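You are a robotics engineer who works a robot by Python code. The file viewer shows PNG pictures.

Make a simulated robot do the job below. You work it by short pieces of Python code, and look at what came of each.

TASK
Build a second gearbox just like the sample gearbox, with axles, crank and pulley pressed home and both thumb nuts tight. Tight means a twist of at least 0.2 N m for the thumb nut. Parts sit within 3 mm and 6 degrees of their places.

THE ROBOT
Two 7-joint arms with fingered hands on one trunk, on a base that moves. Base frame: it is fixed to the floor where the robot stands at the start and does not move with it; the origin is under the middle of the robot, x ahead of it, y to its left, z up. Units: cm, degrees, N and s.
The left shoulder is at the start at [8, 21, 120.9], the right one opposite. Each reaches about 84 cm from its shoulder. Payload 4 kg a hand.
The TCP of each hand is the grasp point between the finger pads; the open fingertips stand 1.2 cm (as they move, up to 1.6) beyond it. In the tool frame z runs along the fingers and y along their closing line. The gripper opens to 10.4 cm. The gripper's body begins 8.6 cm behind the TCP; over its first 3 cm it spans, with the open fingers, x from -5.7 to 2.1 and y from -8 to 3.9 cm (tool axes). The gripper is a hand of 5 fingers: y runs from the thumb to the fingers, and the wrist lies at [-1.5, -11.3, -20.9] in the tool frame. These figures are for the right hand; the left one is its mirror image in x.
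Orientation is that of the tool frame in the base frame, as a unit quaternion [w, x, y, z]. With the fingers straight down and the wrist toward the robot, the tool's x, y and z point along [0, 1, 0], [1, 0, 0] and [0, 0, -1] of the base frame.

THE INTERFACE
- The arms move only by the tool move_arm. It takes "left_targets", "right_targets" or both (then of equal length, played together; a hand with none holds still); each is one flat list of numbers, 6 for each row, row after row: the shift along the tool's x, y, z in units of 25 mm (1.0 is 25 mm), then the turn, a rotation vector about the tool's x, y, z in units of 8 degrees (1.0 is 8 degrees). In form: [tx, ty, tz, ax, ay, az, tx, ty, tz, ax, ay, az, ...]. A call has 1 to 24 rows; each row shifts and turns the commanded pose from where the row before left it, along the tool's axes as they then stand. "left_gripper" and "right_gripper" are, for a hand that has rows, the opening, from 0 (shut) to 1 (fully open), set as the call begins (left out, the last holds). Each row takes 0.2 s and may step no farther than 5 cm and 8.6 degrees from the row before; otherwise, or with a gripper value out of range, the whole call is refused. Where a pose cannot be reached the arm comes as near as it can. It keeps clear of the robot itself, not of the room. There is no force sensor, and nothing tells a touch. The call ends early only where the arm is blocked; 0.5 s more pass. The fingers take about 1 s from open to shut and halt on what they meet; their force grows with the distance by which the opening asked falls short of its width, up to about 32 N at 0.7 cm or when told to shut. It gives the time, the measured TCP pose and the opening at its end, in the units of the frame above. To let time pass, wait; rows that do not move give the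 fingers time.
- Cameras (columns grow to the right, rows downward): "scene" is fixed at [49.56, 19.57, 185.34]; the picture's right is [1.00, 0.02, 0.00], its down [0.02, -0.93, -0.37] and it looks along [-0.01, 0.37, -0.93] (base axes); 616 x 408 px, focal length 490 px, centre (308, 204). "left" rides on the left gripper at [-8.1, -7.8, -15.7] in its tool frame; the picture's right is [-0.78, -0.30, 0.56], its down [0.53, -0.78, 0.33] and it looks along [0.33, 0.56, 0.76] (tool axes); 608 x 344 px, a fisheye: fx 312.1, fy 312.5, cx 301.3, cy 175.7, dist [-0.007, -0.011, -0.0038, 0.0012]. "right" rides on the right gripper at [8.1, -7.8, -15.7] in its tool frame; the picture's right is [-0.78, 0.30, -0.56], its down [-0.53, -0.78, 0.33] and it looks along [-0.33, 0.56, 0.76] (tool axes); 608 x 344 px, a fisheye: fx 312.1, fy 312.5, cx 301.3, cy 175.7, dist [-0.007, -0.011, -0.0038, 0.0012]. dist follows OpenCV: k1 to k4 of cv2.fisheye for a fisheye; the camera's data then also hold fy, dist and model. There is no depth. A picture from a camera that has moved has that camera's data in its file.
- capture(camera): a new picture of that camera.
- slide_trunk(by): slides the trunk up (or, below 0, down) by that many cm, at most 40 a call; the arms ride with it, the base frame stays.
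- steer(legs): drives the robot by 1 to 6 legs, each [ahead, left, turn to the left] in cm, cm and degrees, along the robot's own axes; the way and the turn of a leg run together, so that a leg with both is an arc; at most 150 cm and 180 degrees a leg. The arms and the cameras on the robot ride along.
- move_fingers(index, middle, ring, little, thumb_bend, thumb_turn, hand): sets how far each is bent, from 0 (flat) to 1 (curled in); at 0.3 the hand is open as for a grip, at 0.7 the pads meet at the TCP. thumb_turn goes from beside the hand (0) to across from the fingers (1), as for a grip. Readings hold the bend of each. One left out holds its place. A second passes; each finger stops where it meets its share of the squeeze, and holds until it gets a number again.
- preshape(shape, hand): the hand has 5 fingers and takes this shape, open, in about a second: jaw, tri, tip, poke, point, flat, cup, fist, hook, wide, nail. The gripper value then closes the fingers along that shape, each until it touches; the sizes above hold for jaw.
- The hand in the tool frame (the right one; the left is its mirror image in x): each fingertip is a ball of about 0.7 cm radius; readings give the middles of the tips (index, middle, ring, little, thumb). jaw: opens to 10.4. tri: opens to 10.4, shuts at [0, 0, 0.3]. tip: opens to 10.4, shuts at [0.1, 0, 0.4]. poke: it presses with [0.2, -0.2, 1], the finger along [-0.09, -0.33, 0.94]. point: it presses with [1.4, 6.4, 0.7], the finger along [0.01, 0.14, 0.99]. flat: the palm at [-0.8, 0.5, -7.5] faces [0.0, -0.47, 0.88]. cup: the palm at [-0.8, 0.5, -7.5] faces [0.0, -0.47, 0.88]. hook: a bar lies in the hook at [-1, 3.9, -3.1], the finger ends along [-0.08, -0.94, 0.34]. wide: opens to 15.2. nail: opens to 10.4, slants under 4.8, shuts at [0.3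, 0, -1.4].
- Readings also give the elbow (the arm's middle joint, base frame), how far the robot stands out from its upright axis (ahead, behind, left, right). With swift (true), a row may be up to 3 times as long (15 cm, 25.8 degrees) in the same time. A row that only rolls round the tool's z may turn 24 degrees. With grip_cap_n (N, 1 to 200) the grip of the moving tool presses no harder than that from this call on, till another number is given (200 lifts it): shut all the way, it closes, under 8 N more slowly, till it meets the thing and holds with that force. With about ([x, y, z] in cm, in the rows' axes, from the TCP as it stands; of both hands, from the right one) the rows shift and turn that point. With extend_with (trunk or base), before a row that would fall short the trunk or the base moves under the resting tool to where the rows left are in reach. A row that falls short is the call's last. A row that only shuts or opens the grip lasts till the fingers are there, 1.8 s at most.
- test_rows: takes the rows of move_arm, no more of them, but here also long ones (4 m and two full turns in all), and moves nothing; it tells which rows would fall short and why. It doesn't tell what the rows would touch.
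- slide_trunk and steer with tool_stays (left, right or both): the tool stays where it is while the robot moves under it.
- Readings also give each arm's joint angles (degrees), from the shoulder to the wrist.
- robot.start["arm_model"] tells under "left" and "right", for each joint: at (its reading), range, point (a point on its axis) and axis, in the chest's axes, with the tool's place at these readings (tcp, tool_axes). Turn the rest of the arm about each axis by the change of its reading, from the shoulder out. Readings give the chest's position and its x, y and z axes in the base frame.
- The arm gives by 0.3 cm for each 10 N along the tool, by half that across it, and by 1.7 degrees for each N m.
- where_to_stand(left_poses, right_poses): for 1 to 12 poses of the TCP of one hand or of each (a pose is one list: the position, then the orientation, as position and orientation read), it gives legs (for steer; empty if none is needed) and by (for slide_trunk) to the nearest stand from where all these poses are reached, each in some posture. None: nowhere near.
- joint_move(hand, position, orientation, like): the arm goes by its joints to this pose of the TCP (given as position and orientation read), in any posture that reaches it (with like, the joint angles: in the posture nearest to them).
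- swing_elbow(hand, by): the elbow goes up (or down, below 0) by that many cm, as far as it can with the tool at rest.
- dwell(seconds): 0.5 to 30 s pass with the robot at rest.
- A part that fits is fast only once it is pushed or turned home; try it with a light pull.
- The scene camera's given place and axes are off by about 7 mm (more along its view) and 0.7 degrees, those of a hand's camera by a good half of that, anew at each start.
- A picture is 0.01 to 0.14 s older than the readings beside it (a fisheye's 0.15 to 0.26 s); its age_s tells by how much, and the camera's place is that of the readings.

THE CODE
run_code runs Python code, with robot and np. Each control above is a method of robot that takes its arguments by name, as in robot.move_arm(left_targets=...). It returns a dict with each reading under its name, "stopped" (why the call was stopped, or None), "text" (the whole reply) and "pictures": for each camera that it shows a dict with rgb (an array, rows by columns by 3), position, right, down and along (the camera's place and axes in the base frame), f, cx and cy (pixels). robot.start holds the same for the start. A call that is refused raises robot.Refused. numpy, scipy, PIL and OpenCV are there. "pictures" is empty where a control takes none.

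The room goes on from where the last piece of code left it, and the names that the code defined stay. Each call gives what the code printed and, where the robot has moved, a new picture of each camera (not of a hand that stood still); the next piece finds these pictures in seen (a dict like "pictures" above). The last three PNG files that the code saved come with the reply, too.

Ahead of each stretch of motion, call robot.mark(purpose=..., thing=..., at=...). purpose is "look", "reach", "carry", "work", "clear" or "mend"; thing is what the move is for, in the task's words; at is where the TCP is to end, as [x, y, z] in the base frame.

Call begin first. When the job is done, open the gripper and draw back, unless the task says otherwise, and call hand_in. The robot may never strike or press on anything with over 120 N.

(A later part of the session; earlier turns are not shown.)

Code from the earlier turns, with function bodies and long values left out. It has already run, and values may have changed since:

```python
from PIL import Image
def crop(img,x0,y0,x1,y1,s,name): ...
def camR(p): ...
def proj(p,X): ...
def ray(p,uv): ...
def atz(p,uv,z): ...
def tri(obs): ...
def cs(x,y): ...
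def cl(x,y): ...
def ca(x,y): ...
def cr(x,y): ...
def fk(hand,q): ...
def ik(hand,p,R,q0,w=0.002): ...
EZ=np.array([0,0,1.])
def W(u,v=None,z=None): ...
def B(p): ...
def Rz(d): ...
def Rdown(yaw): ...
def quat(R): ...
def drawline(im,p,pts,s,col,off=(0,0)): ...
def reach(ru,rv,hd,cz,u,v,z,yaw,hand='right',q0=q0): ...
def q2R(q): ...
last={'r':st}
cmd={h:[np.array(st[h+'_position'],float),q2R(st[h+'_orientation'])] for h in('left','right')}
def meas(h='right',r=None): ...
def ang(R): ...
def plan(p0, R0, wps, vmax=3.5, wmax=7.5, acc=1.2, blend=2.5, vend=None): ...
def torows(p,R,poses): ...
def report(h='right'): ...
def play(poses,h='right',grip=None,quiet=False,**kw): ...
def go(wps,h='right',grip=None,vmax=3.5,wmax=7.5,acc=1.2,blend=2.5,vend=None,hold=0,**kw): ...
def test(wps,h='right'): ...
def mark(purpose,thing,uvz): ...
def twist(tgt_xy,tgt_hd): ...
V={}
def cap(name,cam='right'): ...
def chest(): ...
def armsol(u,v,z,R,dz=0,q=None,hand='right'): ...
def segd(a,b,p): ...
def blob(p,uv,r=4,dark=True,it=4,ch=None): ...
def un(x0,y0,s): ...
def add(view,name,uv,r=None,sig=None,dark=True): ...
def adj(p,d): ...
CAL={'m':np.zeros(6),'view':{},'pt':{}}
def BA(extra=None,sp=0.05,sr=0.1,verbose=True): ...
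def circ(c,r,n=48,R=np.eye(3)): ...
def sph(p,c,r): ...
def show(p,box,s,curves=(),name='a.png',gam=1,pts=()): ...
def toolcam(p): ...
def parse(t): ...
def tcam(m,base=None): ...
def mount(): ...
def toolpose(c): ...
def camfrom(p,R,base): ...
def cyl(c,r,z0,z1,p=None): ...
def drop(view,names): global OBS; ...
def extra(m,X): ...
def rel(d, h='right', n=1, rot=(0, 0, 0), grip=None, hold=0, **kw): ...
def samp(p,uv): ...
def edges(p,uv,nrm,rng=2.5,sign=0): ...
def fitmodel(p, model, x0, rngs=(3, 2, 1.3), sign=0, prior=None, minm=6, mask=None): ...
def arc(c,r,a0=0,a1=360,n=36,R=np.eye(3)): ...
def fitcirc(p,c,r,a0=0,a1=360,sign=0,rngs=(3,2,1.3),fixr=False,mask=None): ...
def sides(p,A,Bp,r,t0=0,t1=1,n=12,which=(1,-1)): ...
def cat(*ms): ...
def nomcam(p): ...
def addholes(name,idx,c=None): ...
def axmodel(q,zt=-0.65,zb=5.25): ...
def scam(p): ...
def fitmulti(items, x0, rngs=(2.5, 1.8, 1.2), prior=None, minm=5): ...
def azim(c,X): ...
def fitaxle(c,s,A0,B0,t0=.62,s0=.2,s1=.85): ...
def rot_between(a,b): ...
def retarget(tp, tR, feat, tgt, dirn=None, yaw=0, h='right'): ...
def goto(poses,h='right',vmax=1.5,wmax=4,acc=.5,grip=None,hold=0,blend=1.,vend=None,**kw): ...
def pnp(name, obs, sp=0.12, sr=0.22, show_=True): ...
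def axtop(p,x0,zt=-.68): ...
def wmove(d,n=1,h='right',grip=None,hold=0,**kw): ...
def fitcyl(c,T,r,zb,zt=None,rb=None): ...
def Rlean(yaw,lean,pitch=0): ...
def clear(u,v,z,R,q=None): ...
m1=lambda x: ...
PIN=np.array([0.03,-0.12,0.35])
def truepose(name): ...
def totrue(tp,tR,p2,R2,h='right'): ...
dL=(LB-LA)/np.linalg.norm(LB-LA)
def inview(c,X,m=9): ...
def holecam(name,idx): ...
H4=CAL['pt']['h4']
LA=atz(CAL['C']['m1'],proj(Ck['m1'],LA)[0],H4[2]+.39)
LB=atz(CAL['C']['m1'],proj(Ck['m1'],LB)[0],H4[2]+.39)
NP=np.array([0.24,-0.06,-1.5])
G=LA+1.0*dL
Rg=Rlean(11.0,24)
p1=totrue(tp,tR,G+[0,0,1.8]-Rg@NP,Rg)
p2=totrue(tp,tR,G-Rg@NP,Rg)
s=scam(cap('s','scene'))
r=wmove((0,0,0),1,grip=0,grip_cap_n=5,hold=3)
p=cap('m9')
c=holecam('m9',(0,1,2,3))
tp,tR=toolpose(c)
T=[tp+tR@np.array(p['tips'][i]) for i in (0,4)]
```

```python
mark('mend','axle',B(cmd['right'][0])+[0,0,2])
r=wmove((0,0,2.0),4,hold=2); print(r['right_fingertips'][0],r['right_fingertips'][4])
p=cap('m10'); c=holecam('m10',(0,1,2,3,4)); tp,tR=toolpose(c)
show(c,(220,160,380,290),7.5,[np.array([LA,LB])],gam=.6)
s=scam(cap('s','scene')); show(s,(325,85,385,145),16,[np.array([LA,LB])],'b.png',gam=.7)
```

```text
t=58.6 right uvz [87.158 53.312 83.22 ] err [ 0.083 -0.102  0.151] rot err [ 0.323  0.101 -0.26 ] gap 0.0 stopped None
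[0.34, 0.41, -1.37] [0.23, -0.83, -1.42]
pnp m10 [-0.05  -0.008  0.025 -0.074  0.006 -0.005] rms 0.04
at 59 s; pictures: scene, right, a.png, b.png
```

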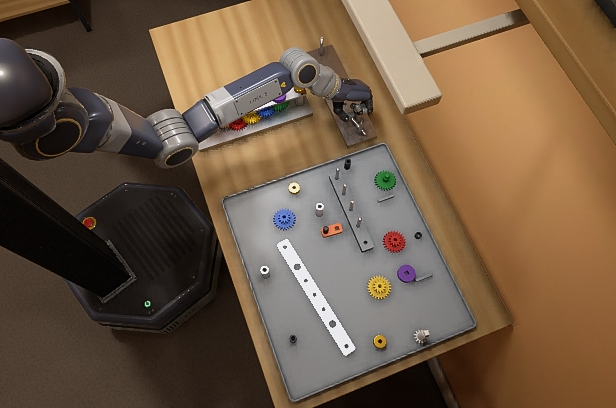

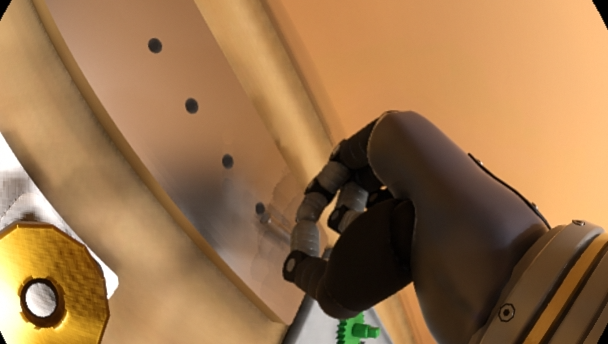

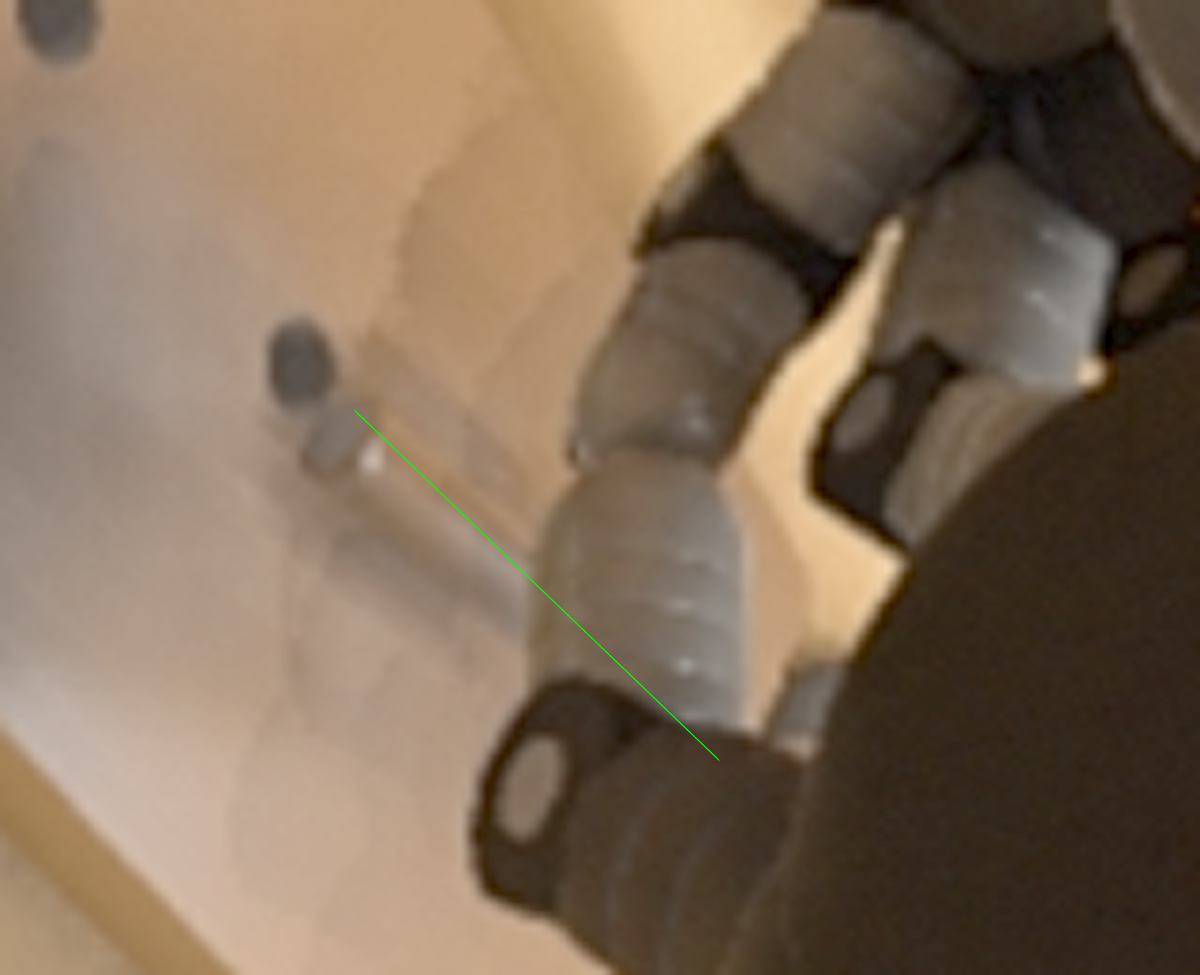

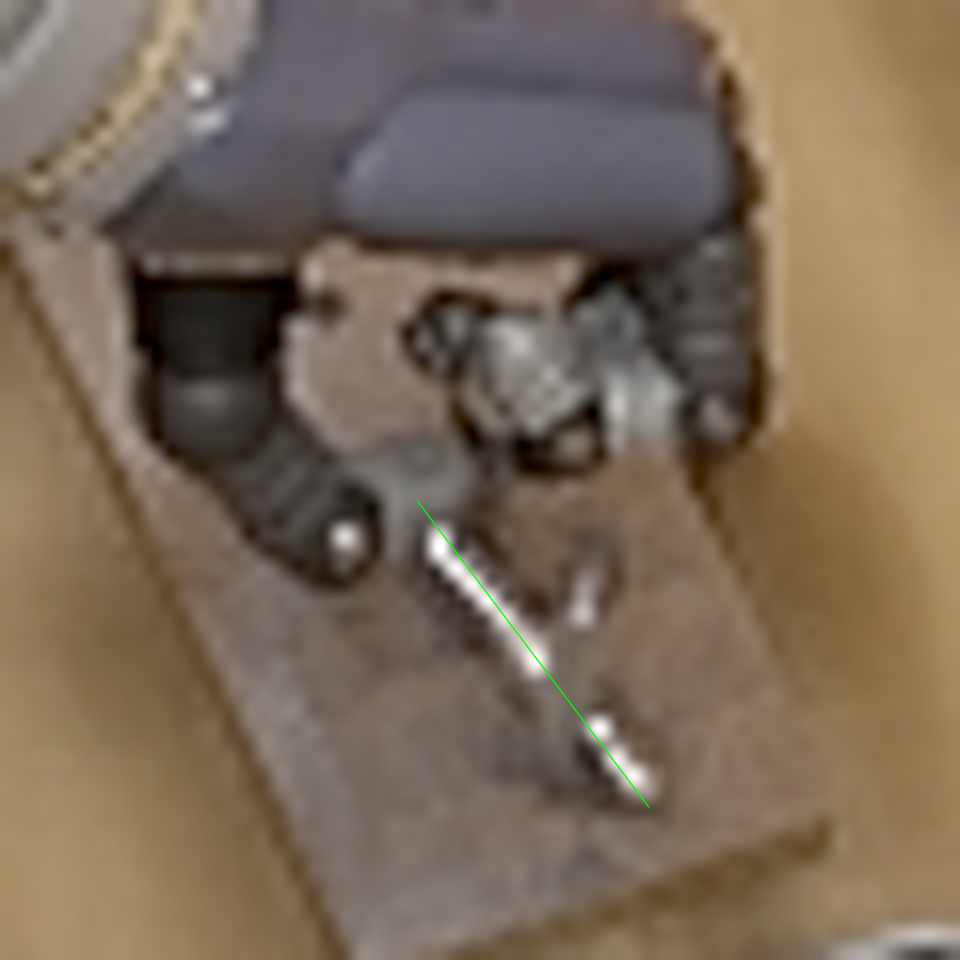

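```python
zc=H4[2]+.39
f=un(220,160,7.5); c=CAL['C']['m10']
LA=atz(c,f(340,438),zc); LB=LB.copy(); dL=(LB-LA)/np.linalg.norm(LB-LA); print(B(LA),B(LB),np.degrees(np.arctan2(B(dL)[0],-B(dL)[1])))
# plate corners from an earlier picture
f=un(0,60,3.8); c1=CAL['C']['i1']
print([B(atz(c1,f(*a),H4[2])) for a in [(224,42),(-3,315),(1168,1024),(300,580),(700,820),(450,195)]])
for y,l in ((11,26),(45,26),(80,26),(80,40)): clear(84,54,82.8,Rlean(y,l))
for y in (-20,-35): clear(77.2,24,86.3,Rlean(y,-50))
tp,tR=truepose('m10')
G=LA+2.3*dL; G[2]=H4[2]+.9; Rg=Rlean(12.5,26)
p1=totrue(tp,tR,G+[0,0,2.2]-Rg@PIN,Rg)
mark('mend','axle',B(p1[0])); r=goto([p1],grip=0.3,vmax=1.2)
r=robot.preshape(shape='tip',hand='right'); last['r']=r
p2=totrue(tp,tR,G-Rg@PIN,Rg) if False else (p1[0]-[0,0,2.2],p1[1])
r=wmove((0,0,0),1,grip=0.17,quiet=True)
r=goto([p2],vmax=.9,acc=.35,vend=.15)
p=cap('m11'); c=holecam('m11',(0,1,2,3)); tp,tR=toolpose(c)
T=[tp+tR@np.array(p['tips'][i]) for i in (0,4)]; print([B(t) for t in T],B(G))
show(c,(220,160,380,290),7.5,[np.array([LA,LB])],gam=.6)
```

```text
[86.532 54.994 82.181] [88.017 48.832 82.181] 13.54450035048208
[array([90.816, 77.247, 81.791]), array([82.88 , 77.137, 81.791]), array([82.96 , 47.771, 81.791]), array([82.662, 68.09 , 81.791]), array([82.786, 59.187, 81.791]), array([91.053, 70.231, 81.791])]
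e0.00 q [ -7.  28.  13.  64. -34. -56.   4.] el [ 42.  52. 100.] wr [ 71.  60. 102.] arm-sample 11.4 cam [72.8 67.1 93.9] handbase [78.2 57.8 94.9]
e0.00 q [  5.  22.   9.  71.   5. -50. -51.] el [41. 49. 98.] wr [ 70.  52. 102.] arm-sample 14.4 cam [67.4 58.6 93.9] handbase [77.1 53.9 94.9]
e0.00 q [  12.   30.   17.   62.   31.  -68. -104.] el [ 45.  48. 100.] wr [ 74.  44. 102.] arm-sample 17.1 cam [67.8 48.3 93.9] handbase [78.4 49.9 94.9]
e0.00 q [  12.   20.   14.   70.   38.  -55. -113.] el [40. 48. 98.] wr [ 70.  45. 100.] arm-sample 16.6 cam [65.5 48.6 90. ] handbase [75.7 50.4 93.4]
e0.00 q [ 46.  41.  54.  48.  27. -84. -38.] el [ 49.  39. 103.] wr [61. 12. 99.] arm-sample 26.1 cam [ 66.8  20.1 103.5] handbase [68.9 15.7 93.9]
e0.00 q [ 35.  30.  55.  64.  35. -73. -25.] el [ 46.  44. 100.] wr [58. 17. 99.] arm-sample 22.4 cam [ 66.1  23.  103.5] handbase [67.  18.2 93.9]
t=59.9 right uvz [86.974 52.966 85.17 ] err [-0.066 -0.163  0.162] rot err [ 0.298  0.002 -0.355] gap 3.16 stopped None
t=64.5 right uvz [87.106 52.891 83.02 ] err [ 0.065 -0.237  0.212] rot err [ 0.298  0.002 -0.355] gap 1.78 stopped None
pnp m11 [ 0.195  0.043 -0.03  -0.069  0.135  0.037] rms 0.02
[array([88.643, 52.985, 82.951]), array([85.538, 52.392, 83.098])] [87.071 52.758 82.691]
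at 65 s; pictures: scene, right, a.png
```

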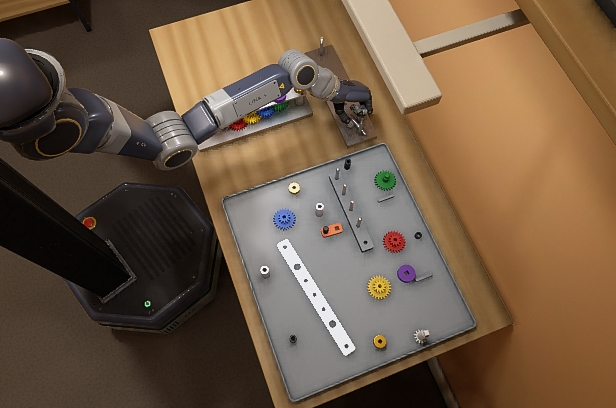

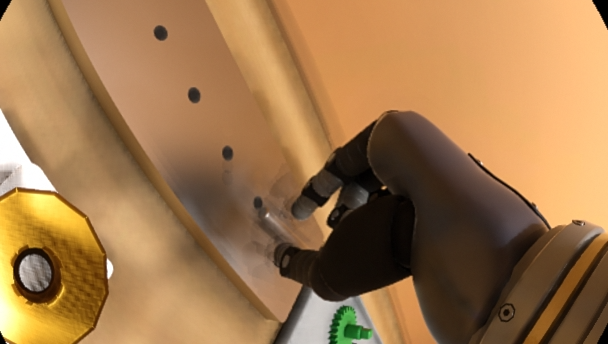

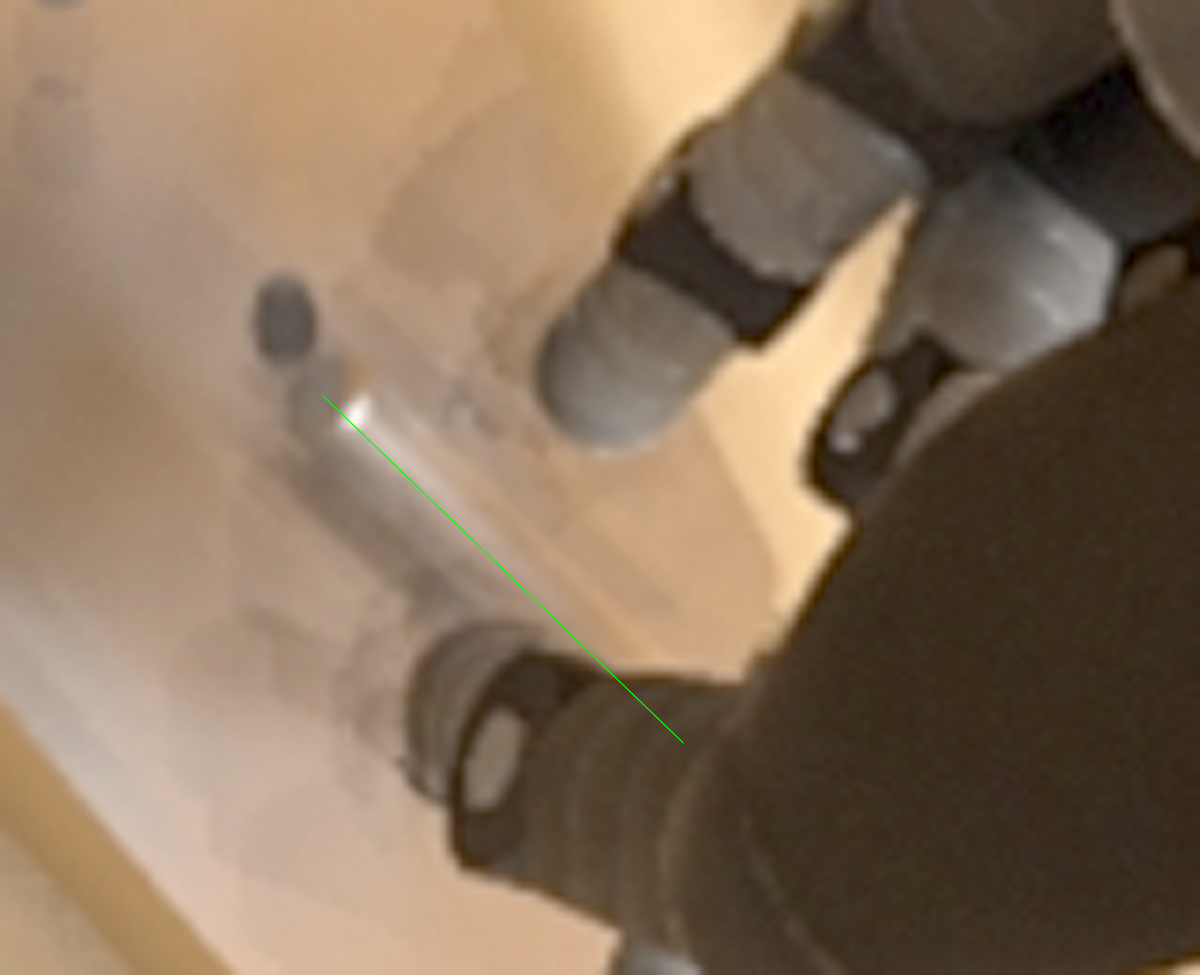

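```python
mark('mend','axle',(83.3,54.3,82.8))
r=wmove((0,0,-.2),1,quiet=True)
r=wmove((0,0,0),1,grip=0,grip_cap_n=2.5,hold=2); print(r['right_fingertips'][0],r['right_fingertips'][4])
p=cap('m12'); im1=show(p,(220,160,380,290),5,gam=.6,name=None)
cp,cR=cmd['right']; P0_=cp+cR@PIN
D=W(83.3,54.4,0)-np.r_[G[:2],0]
def dragpose(t):
    d=D*t+W(-.1,.45,0)*np.sin(np.pi*min(1,t*1.0))**.7 if 0<t<1 else D*t
    R=Rz(68*t)@cR; return P0_+d-R@PIN,R
ts=(1-np.cos(np.linspace(0,np.pi,21)[1:]))/2
r=play([dragpose(t) for t in ts[:10]]); print(r['right_fingertips'][0],r['right_fingertips'][4])
p=cap('m13'); im2=show(p,(220,160,380,290),5,gam=.6,name=None)
Image.fromarray(np.hstack([im1,im2])).save('a.png')
s=scam(cap('s','scene')); show(s,(325,85,385,145),16,[],'b.png',gam=.7)
```

```text
t=66.0 right uvz [87.127 52.969 82.88 ] err [ 0.086 -0.159  0.272] rot err [ 0.272 -0.313 -0.285] gap 0.0 stopped None
[0.06, 0.79, 0.57] [0.0, -0.85, 0.35]
t=68.4 right uvz [85.263 54.229 83.06 ] err [ 0.307 -0.194  0.452] rot err [-0.047 -0.254 -0.093] gap 0.1 stopped None
[0.07, 0.7, 0.4] [-0.01, -0.82, 0.34]
at 68 s; pictures: scene, right, a.png, b.png
```

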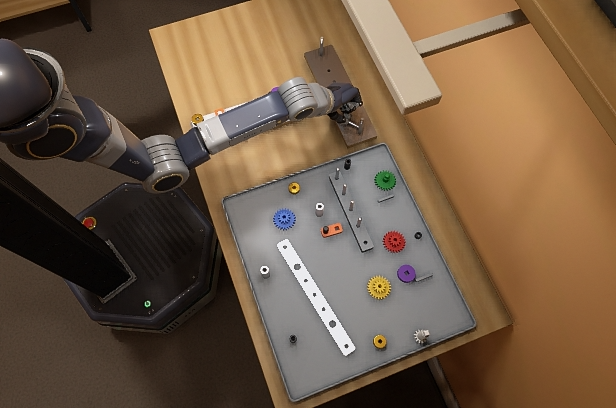

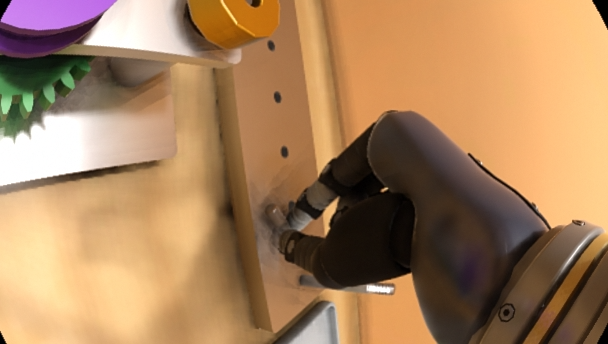

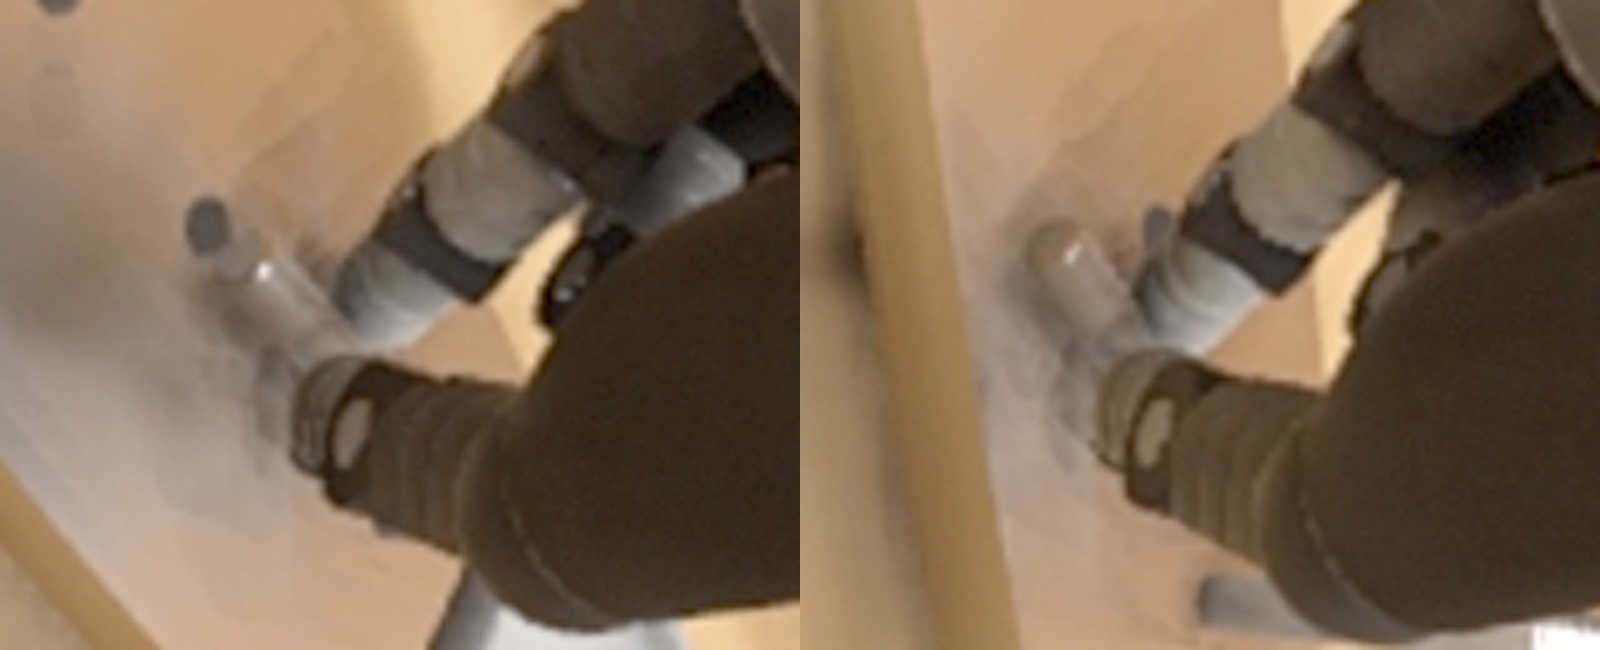

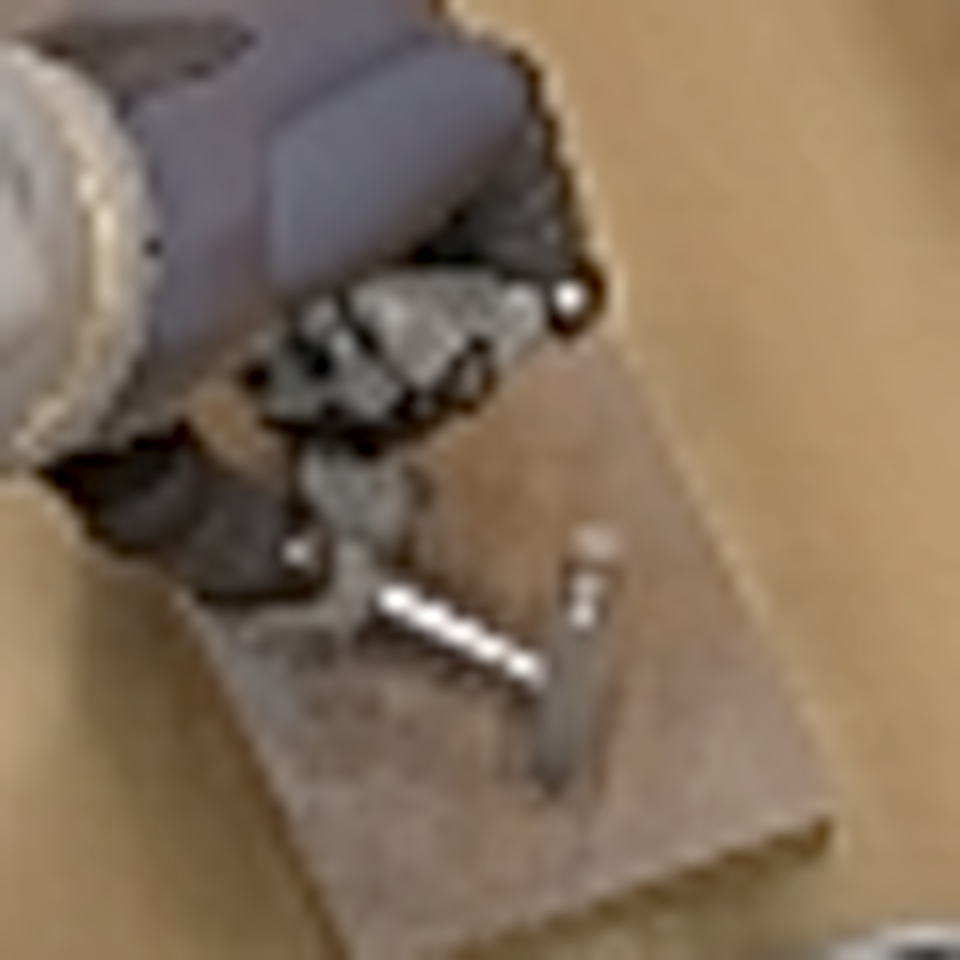

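```python
mark('mend','axle',(83.3,54.3,82.8))
r=play([dragpose(t) for t in ts[10:]]); print(r['right_fingertips'][0],r['right_fingertips'][4],r['right_joint angles'])
p=cap('m14'); show(p,(200,150,380,300),6.5,gam=.6)
s=scam(cap('s','scene')); show(s,(315,85,385,145),14,[],'b.png',gam=.7)
```

```text
t=70.7 right uvz [83.219 54.483 82.92 ] err [ 0.144 -0.275  0.312] rot err [ 0.142 -0.259 -0.046] gap 0.13 stopped None
[0.07, 0.7, 0.4] [0.08, -0.79, 0.13] [16.9, 28.1, 8.0, 64.2, 34.7, -67.8, -101.6]
at 71 s; pictures: scene, right, a.png, b.png
```

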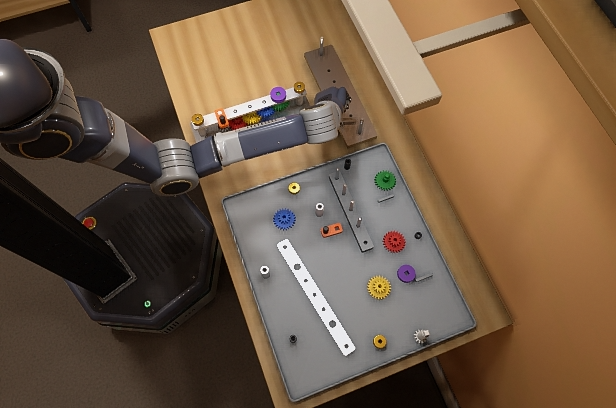

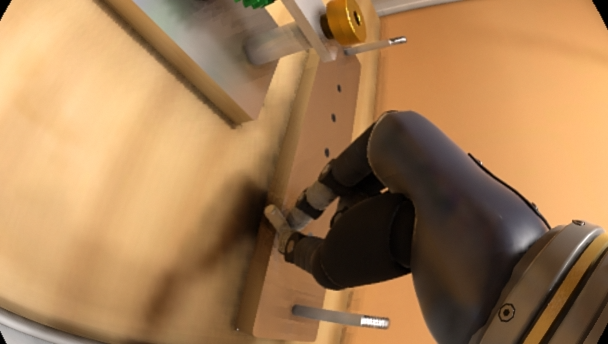

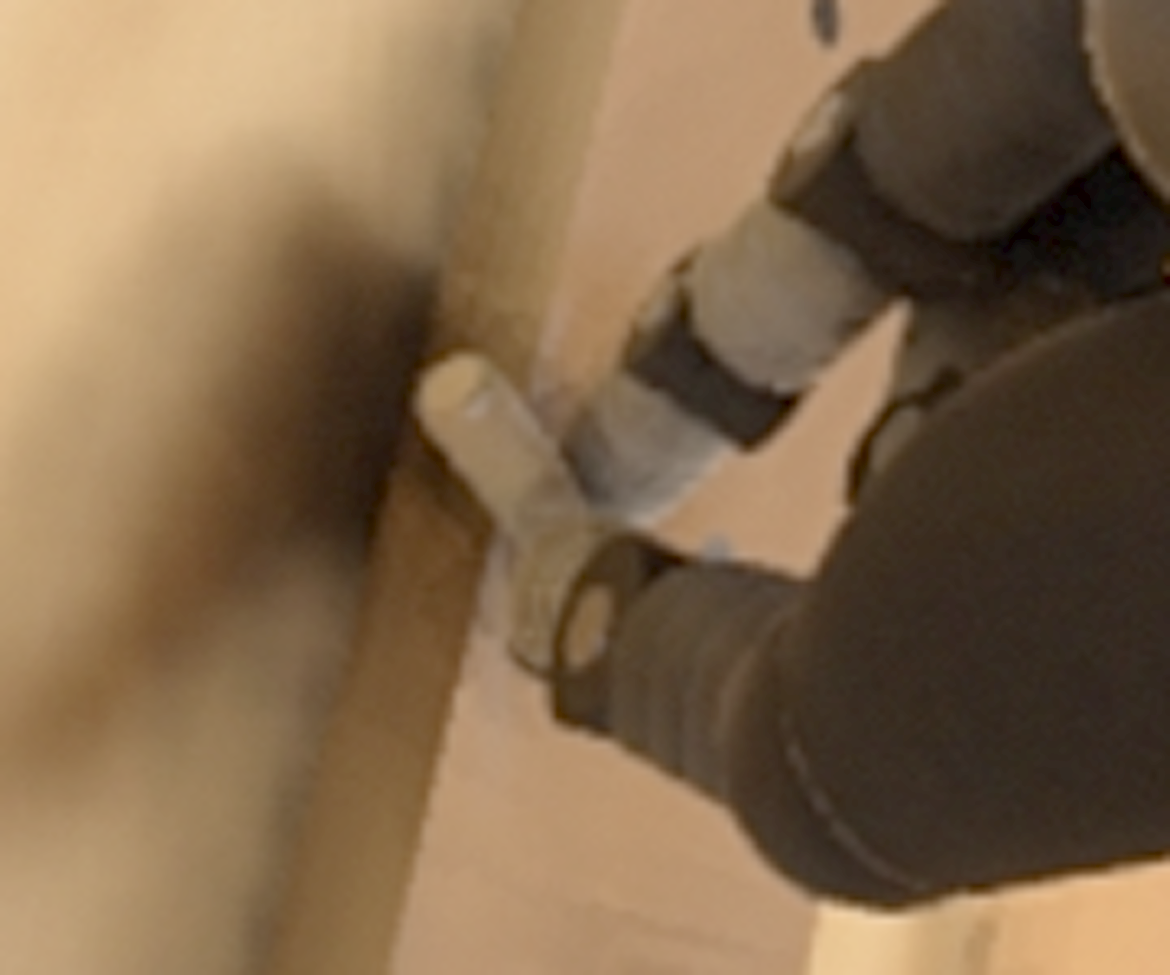

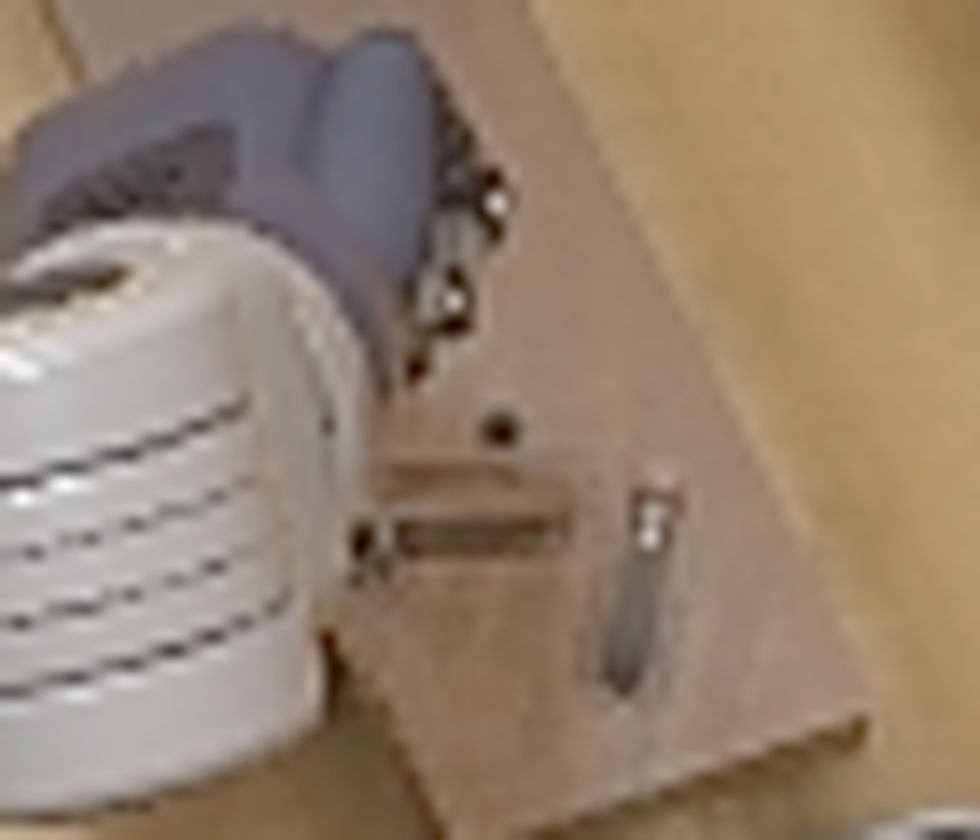

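```python
mark('mend','axle',B(cmd['right'][0]))
r=wmove((0,0,0),1,grip=0.16,hold=2); print(r['right_fingertips'][0],r['right_fingertips'][4])
p=cap('m15'); c=nomcam(p)
cv=[circ(CAL['pt']['h%d'%i],.4) for i in range(5)]+[circ(CAL['pt'][n],.35) for n in ('studA','studB','snut')]
show(c,(225,0,425,175),6,cv,'a.png',gam=.8)
show(c,(225,170,425,344),6,cv,'b.png',gam=.7)
```

```text
t=72.6 right uvz [83.207 54.585 82.89 ] err [ 0.132 -0.172  0.282] rot err [ 0.064 -0.121 -0.069] gap 1.67 stopped None
[-0.01, 1.49, 0.4] [0.02, -1.31, 0.2]
at 73 s; pictures: scene, right, a.png, b.png
```

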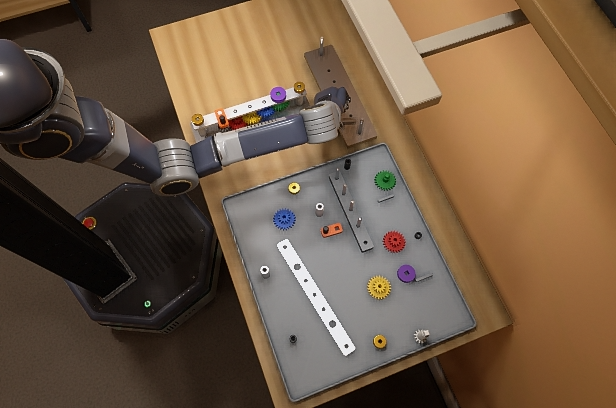

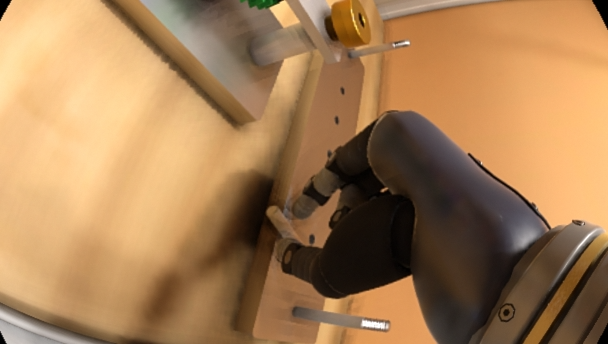

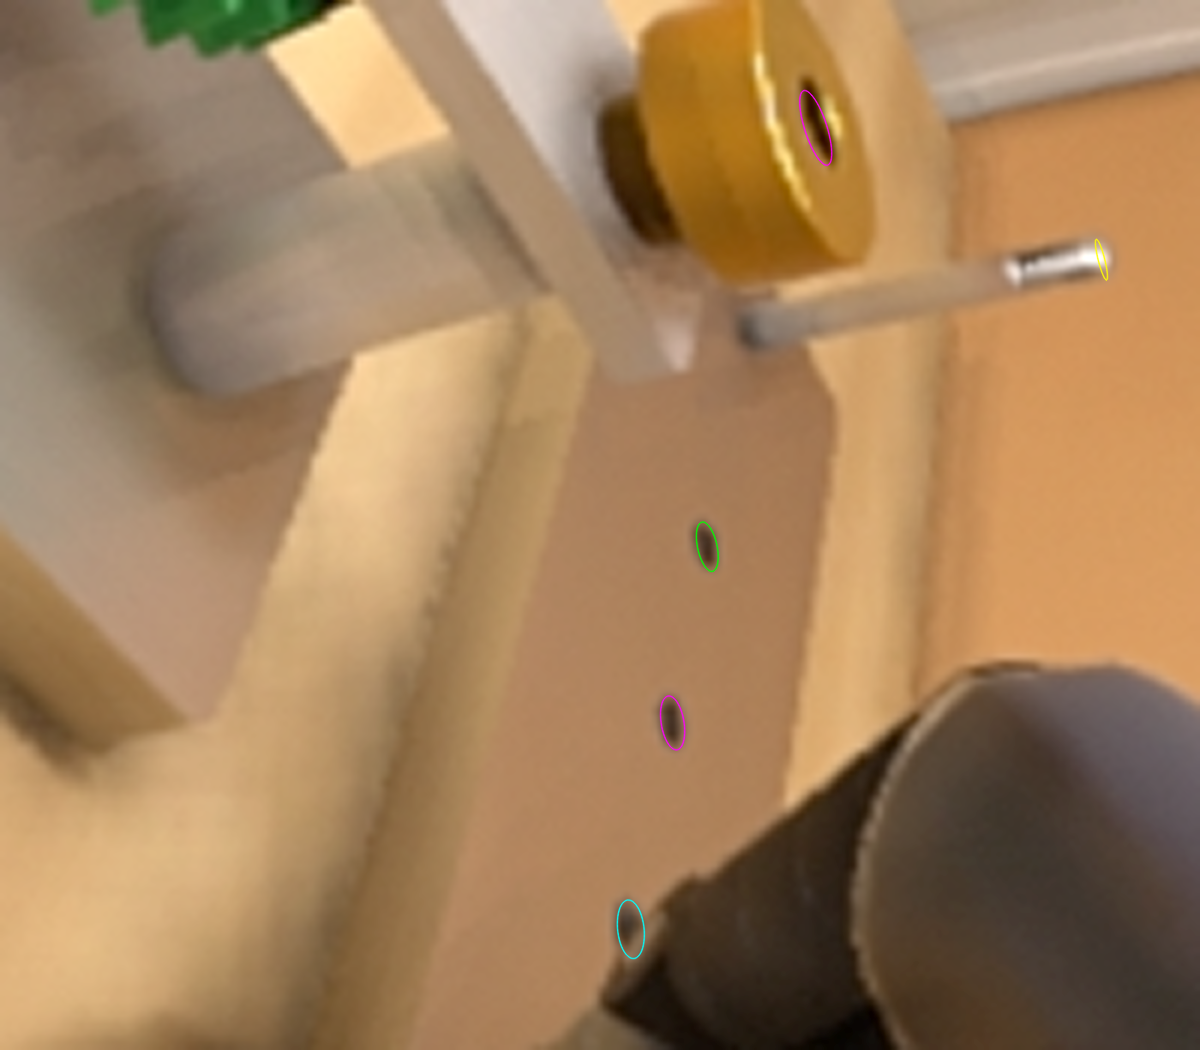

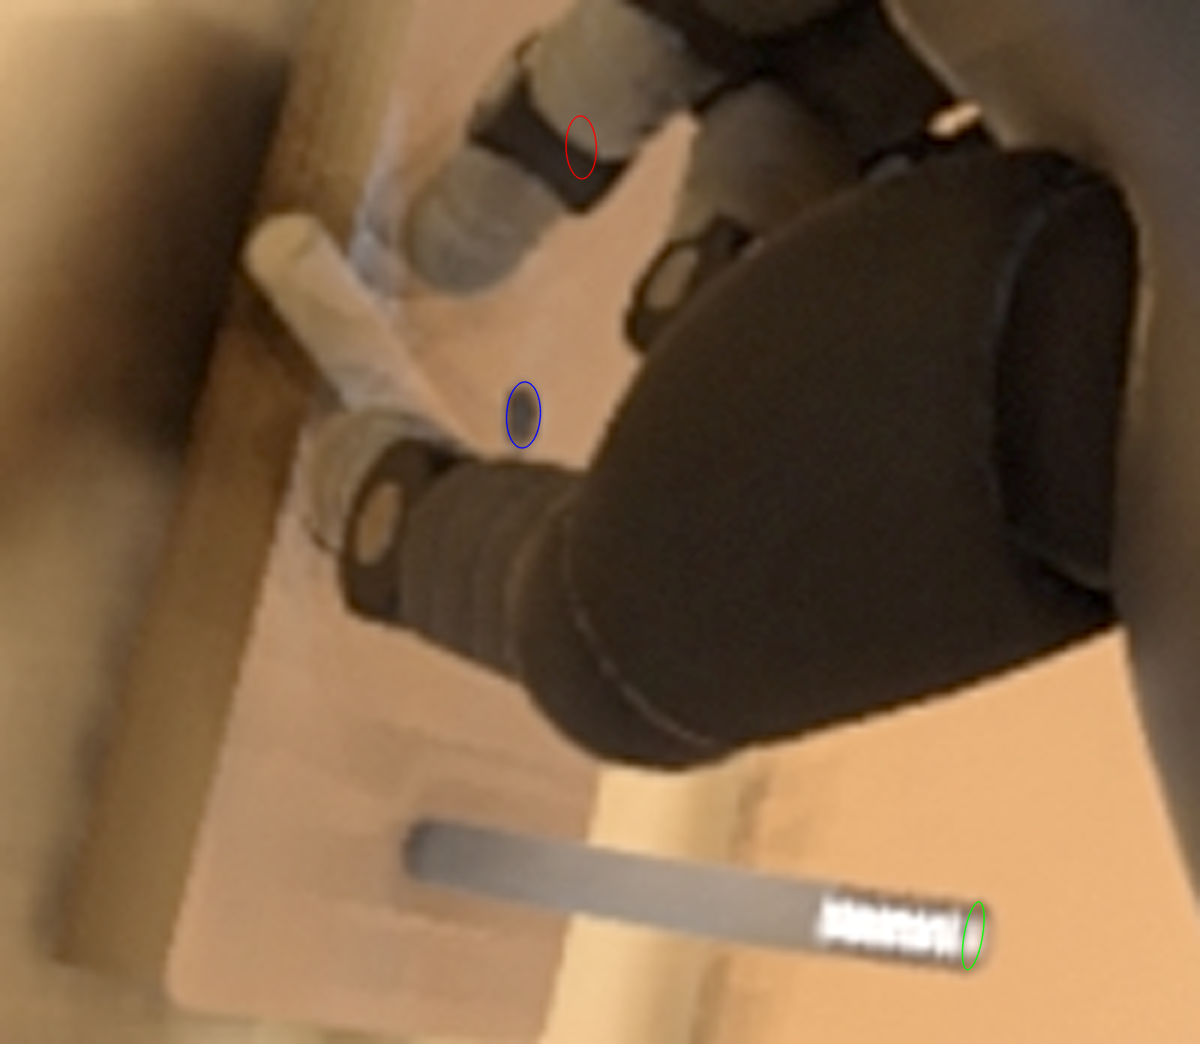

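```python
f=un(225,0,6); add('m15','h0',f(707,546),sig=.2); add('m15','h1',f(672,720),sig=.2); add('m15','studA',f(1108,259),sig=.4); add('m15','snut',f(817,122),sig=.4)
f=un(225,170,6); add('m15','h4',f(522,414),sig=.2); add('m15','studB',f(984,937),sig=.4)
def BA2():
    Ck=dict(CAL['C']); BA(extra,sp=0.1,sr=0.2,verbose=False)
    for k in Ck: CAL['C'].setdefault(k,Ck[k])
    print('mount',CAL['m'])
BA2(); H4=CAL['pt']['h4']; zc=H4[2]+.39
for n in ('h0','h4','studA','studB','snut','r4','a3'): print(n,B(CAL['pt'][n]))
c=CAL['C']['m15']; tp,tR=toolpose(c); print(CAL['view']['m15'],B(tp),B(meas()[0]))
A0=atz(c,f(287,252),zc); B0=atz(c,f(430,440),zc); B0=A0+(B0-A0)/np.linalg.norm(B0-A0)*5.9
m1=lambda x: sides(c,np.r_[x[:2],zc],np.r_[x[2:4],zc],.39,.03,.3,12)
x,e,res=fitmodel(c,m1,np.r_[A0[:2],B0[:2]],rngs=(2,1.2),prior=lambda x:(x-np.r_[A0[:2],B0[:2]])/.5)
LA,LB=np.r_[x[:2],zc],np.r_[x[2:4],zc]; dL=(LB-LA)/np.linalg.norm(LB-LA); print(B(LA),B(LB),res,np.degrees(np.arctan2(B(dL)[0],-B(dL)[1])))
print('edge',[B(atz(c,f(*a),H4[2])) for a in [(400,50),(280,500),(170,970)]],'table',B(atz(c,f(55,958),80.4)))
s=scam(cap('s','scene')); print('scene tail',B(atz(s,un(315,85,14)(570,522),zc)))
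ex=np.cross(dL,EZ); show(c,(250,190,330,270),12,[np.array([LA,LB]),circ(LA,.39,R=np.array([ex,EZ,dL]).T),circ(LA-.3*dL,.25,R=np.array([ex,EZ,dL]).T)],pts=e,gam=.7)
```

```text
mount [ 0.176  0.173  0.308 -0.292 -0.153 -0.096]
h0 [86.815 69.809 81.797]
h4 [86.897 55.401 81.797]
studA [86.801 75.09  88.336]
studB [86.893 50.073 88.335]
snut [76.391 63.472 88.575]
r4 [77.21  23.983 82.065]
a3 [77.113 28.256 86.85 ]
[-0.02   0.035  0.061  0.094  0.051 -0.037] [83.356 54.732 82.896] [83.207 54.585 82.89 ]
[81.439 55.124 82.187] [87.081 53.42  82.187] 0.30237932767938924 73.19554785783583
edge [array([82.813, 58.13 , 81.797]), array([82.806, 53.004, 81.797]), array([82.986, 48.18 , 81.797])] table [82.923 47.932 80.4  ]
scene tail [87.192 53.053 82.187]
at 73 s; pictures: a.png
```

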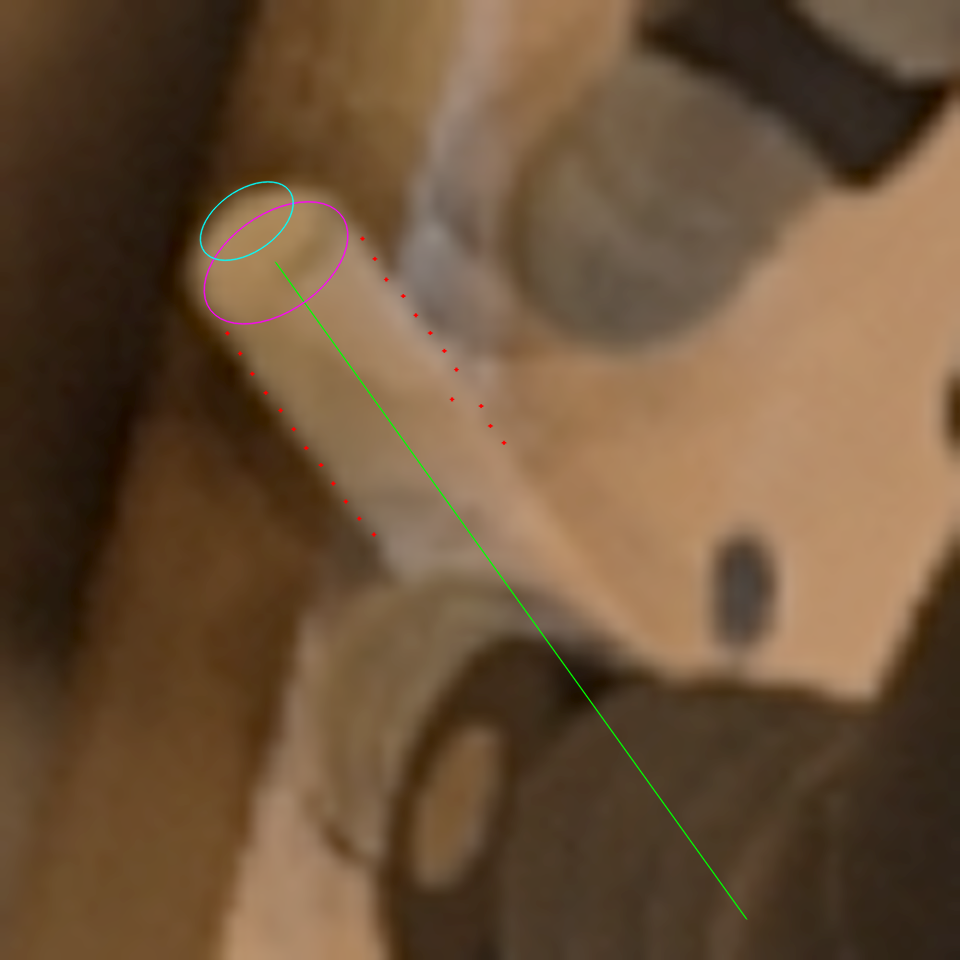

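```python
G=LA+0.55*dL; Rg=Rlean(83,38); PIN0=np.array([0.03,0.,0.35])
pm=totrue(tp,tR,G+[0,0,.45]-Rlean(82,35)@PIN0,Rlean(82,35)); p2=totrue(tp,tR,G+[0,0,-.03]-Rg@PIN0,Rg)
mark('mend','axle',B(p2[0])); r=goto([pm,p2],vmax=.7,wmax=3,acc=.3,vend=.15,blend=.3,grip=0.19)
print(r['right_fingertips'][0],r['right_fingertips'][4])
def autocam(name,dark=(),pts=()):
    # PnP from dark holes found near their predicted places, plus hand-picked points
    c=nomcam(V[name]); obs=list(pts)
    for n,r_ in dark:
        uv=proj(c,CAL['pt'][n])[0]
        if inview(c,CAL['pt'][n]): obs.append((CAL['pt'][n],blob(V[name],uv,r_),.25))
    return pnp(name,obs)
p=cap('m16'); c=nomcam(p)
cv=[circ(CAL['pt']['h%d'%i],.4) for i in range(5)]+[circ(CAL['pt'][n],.35) for n in ('studA','studB','snut')]
tp,tR=toolpose(c); T=[tp+tR@np.array(p['tips'][i]) for i in (0,4)]; print([B(t) for t in T],B(G),B(meas()[0]+meas()[1]@PIN0))
show(c,(240,20,420,344),4,cv+[np.array([LA,LB])],gam=.7)
show(c,(250,180,340,280),11,[np.array([LA,LB]),circ(G,.39,R=np.array([ex,EZ,dL]).T),np.array(T)],'b.png',gam=.7)
```

```text
t=74.5 right uvz [81.592 54.752 82.35 ] err [ 0.099 -0.26   0.184] rot err [-0.004  0.349 -0.038] gap 2.27 stopped None
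[-0.08, 1.72, 0.45] [0.03, -1.9, 0.18]
[array([82.23 , 56.447, 81.987]), array([81.526, 52.888, 82.148])] [81.965 54.965 82.187] [81.78  54.728 82.054]
at 74 s; pictures: scene, right, a.png, b.png
```

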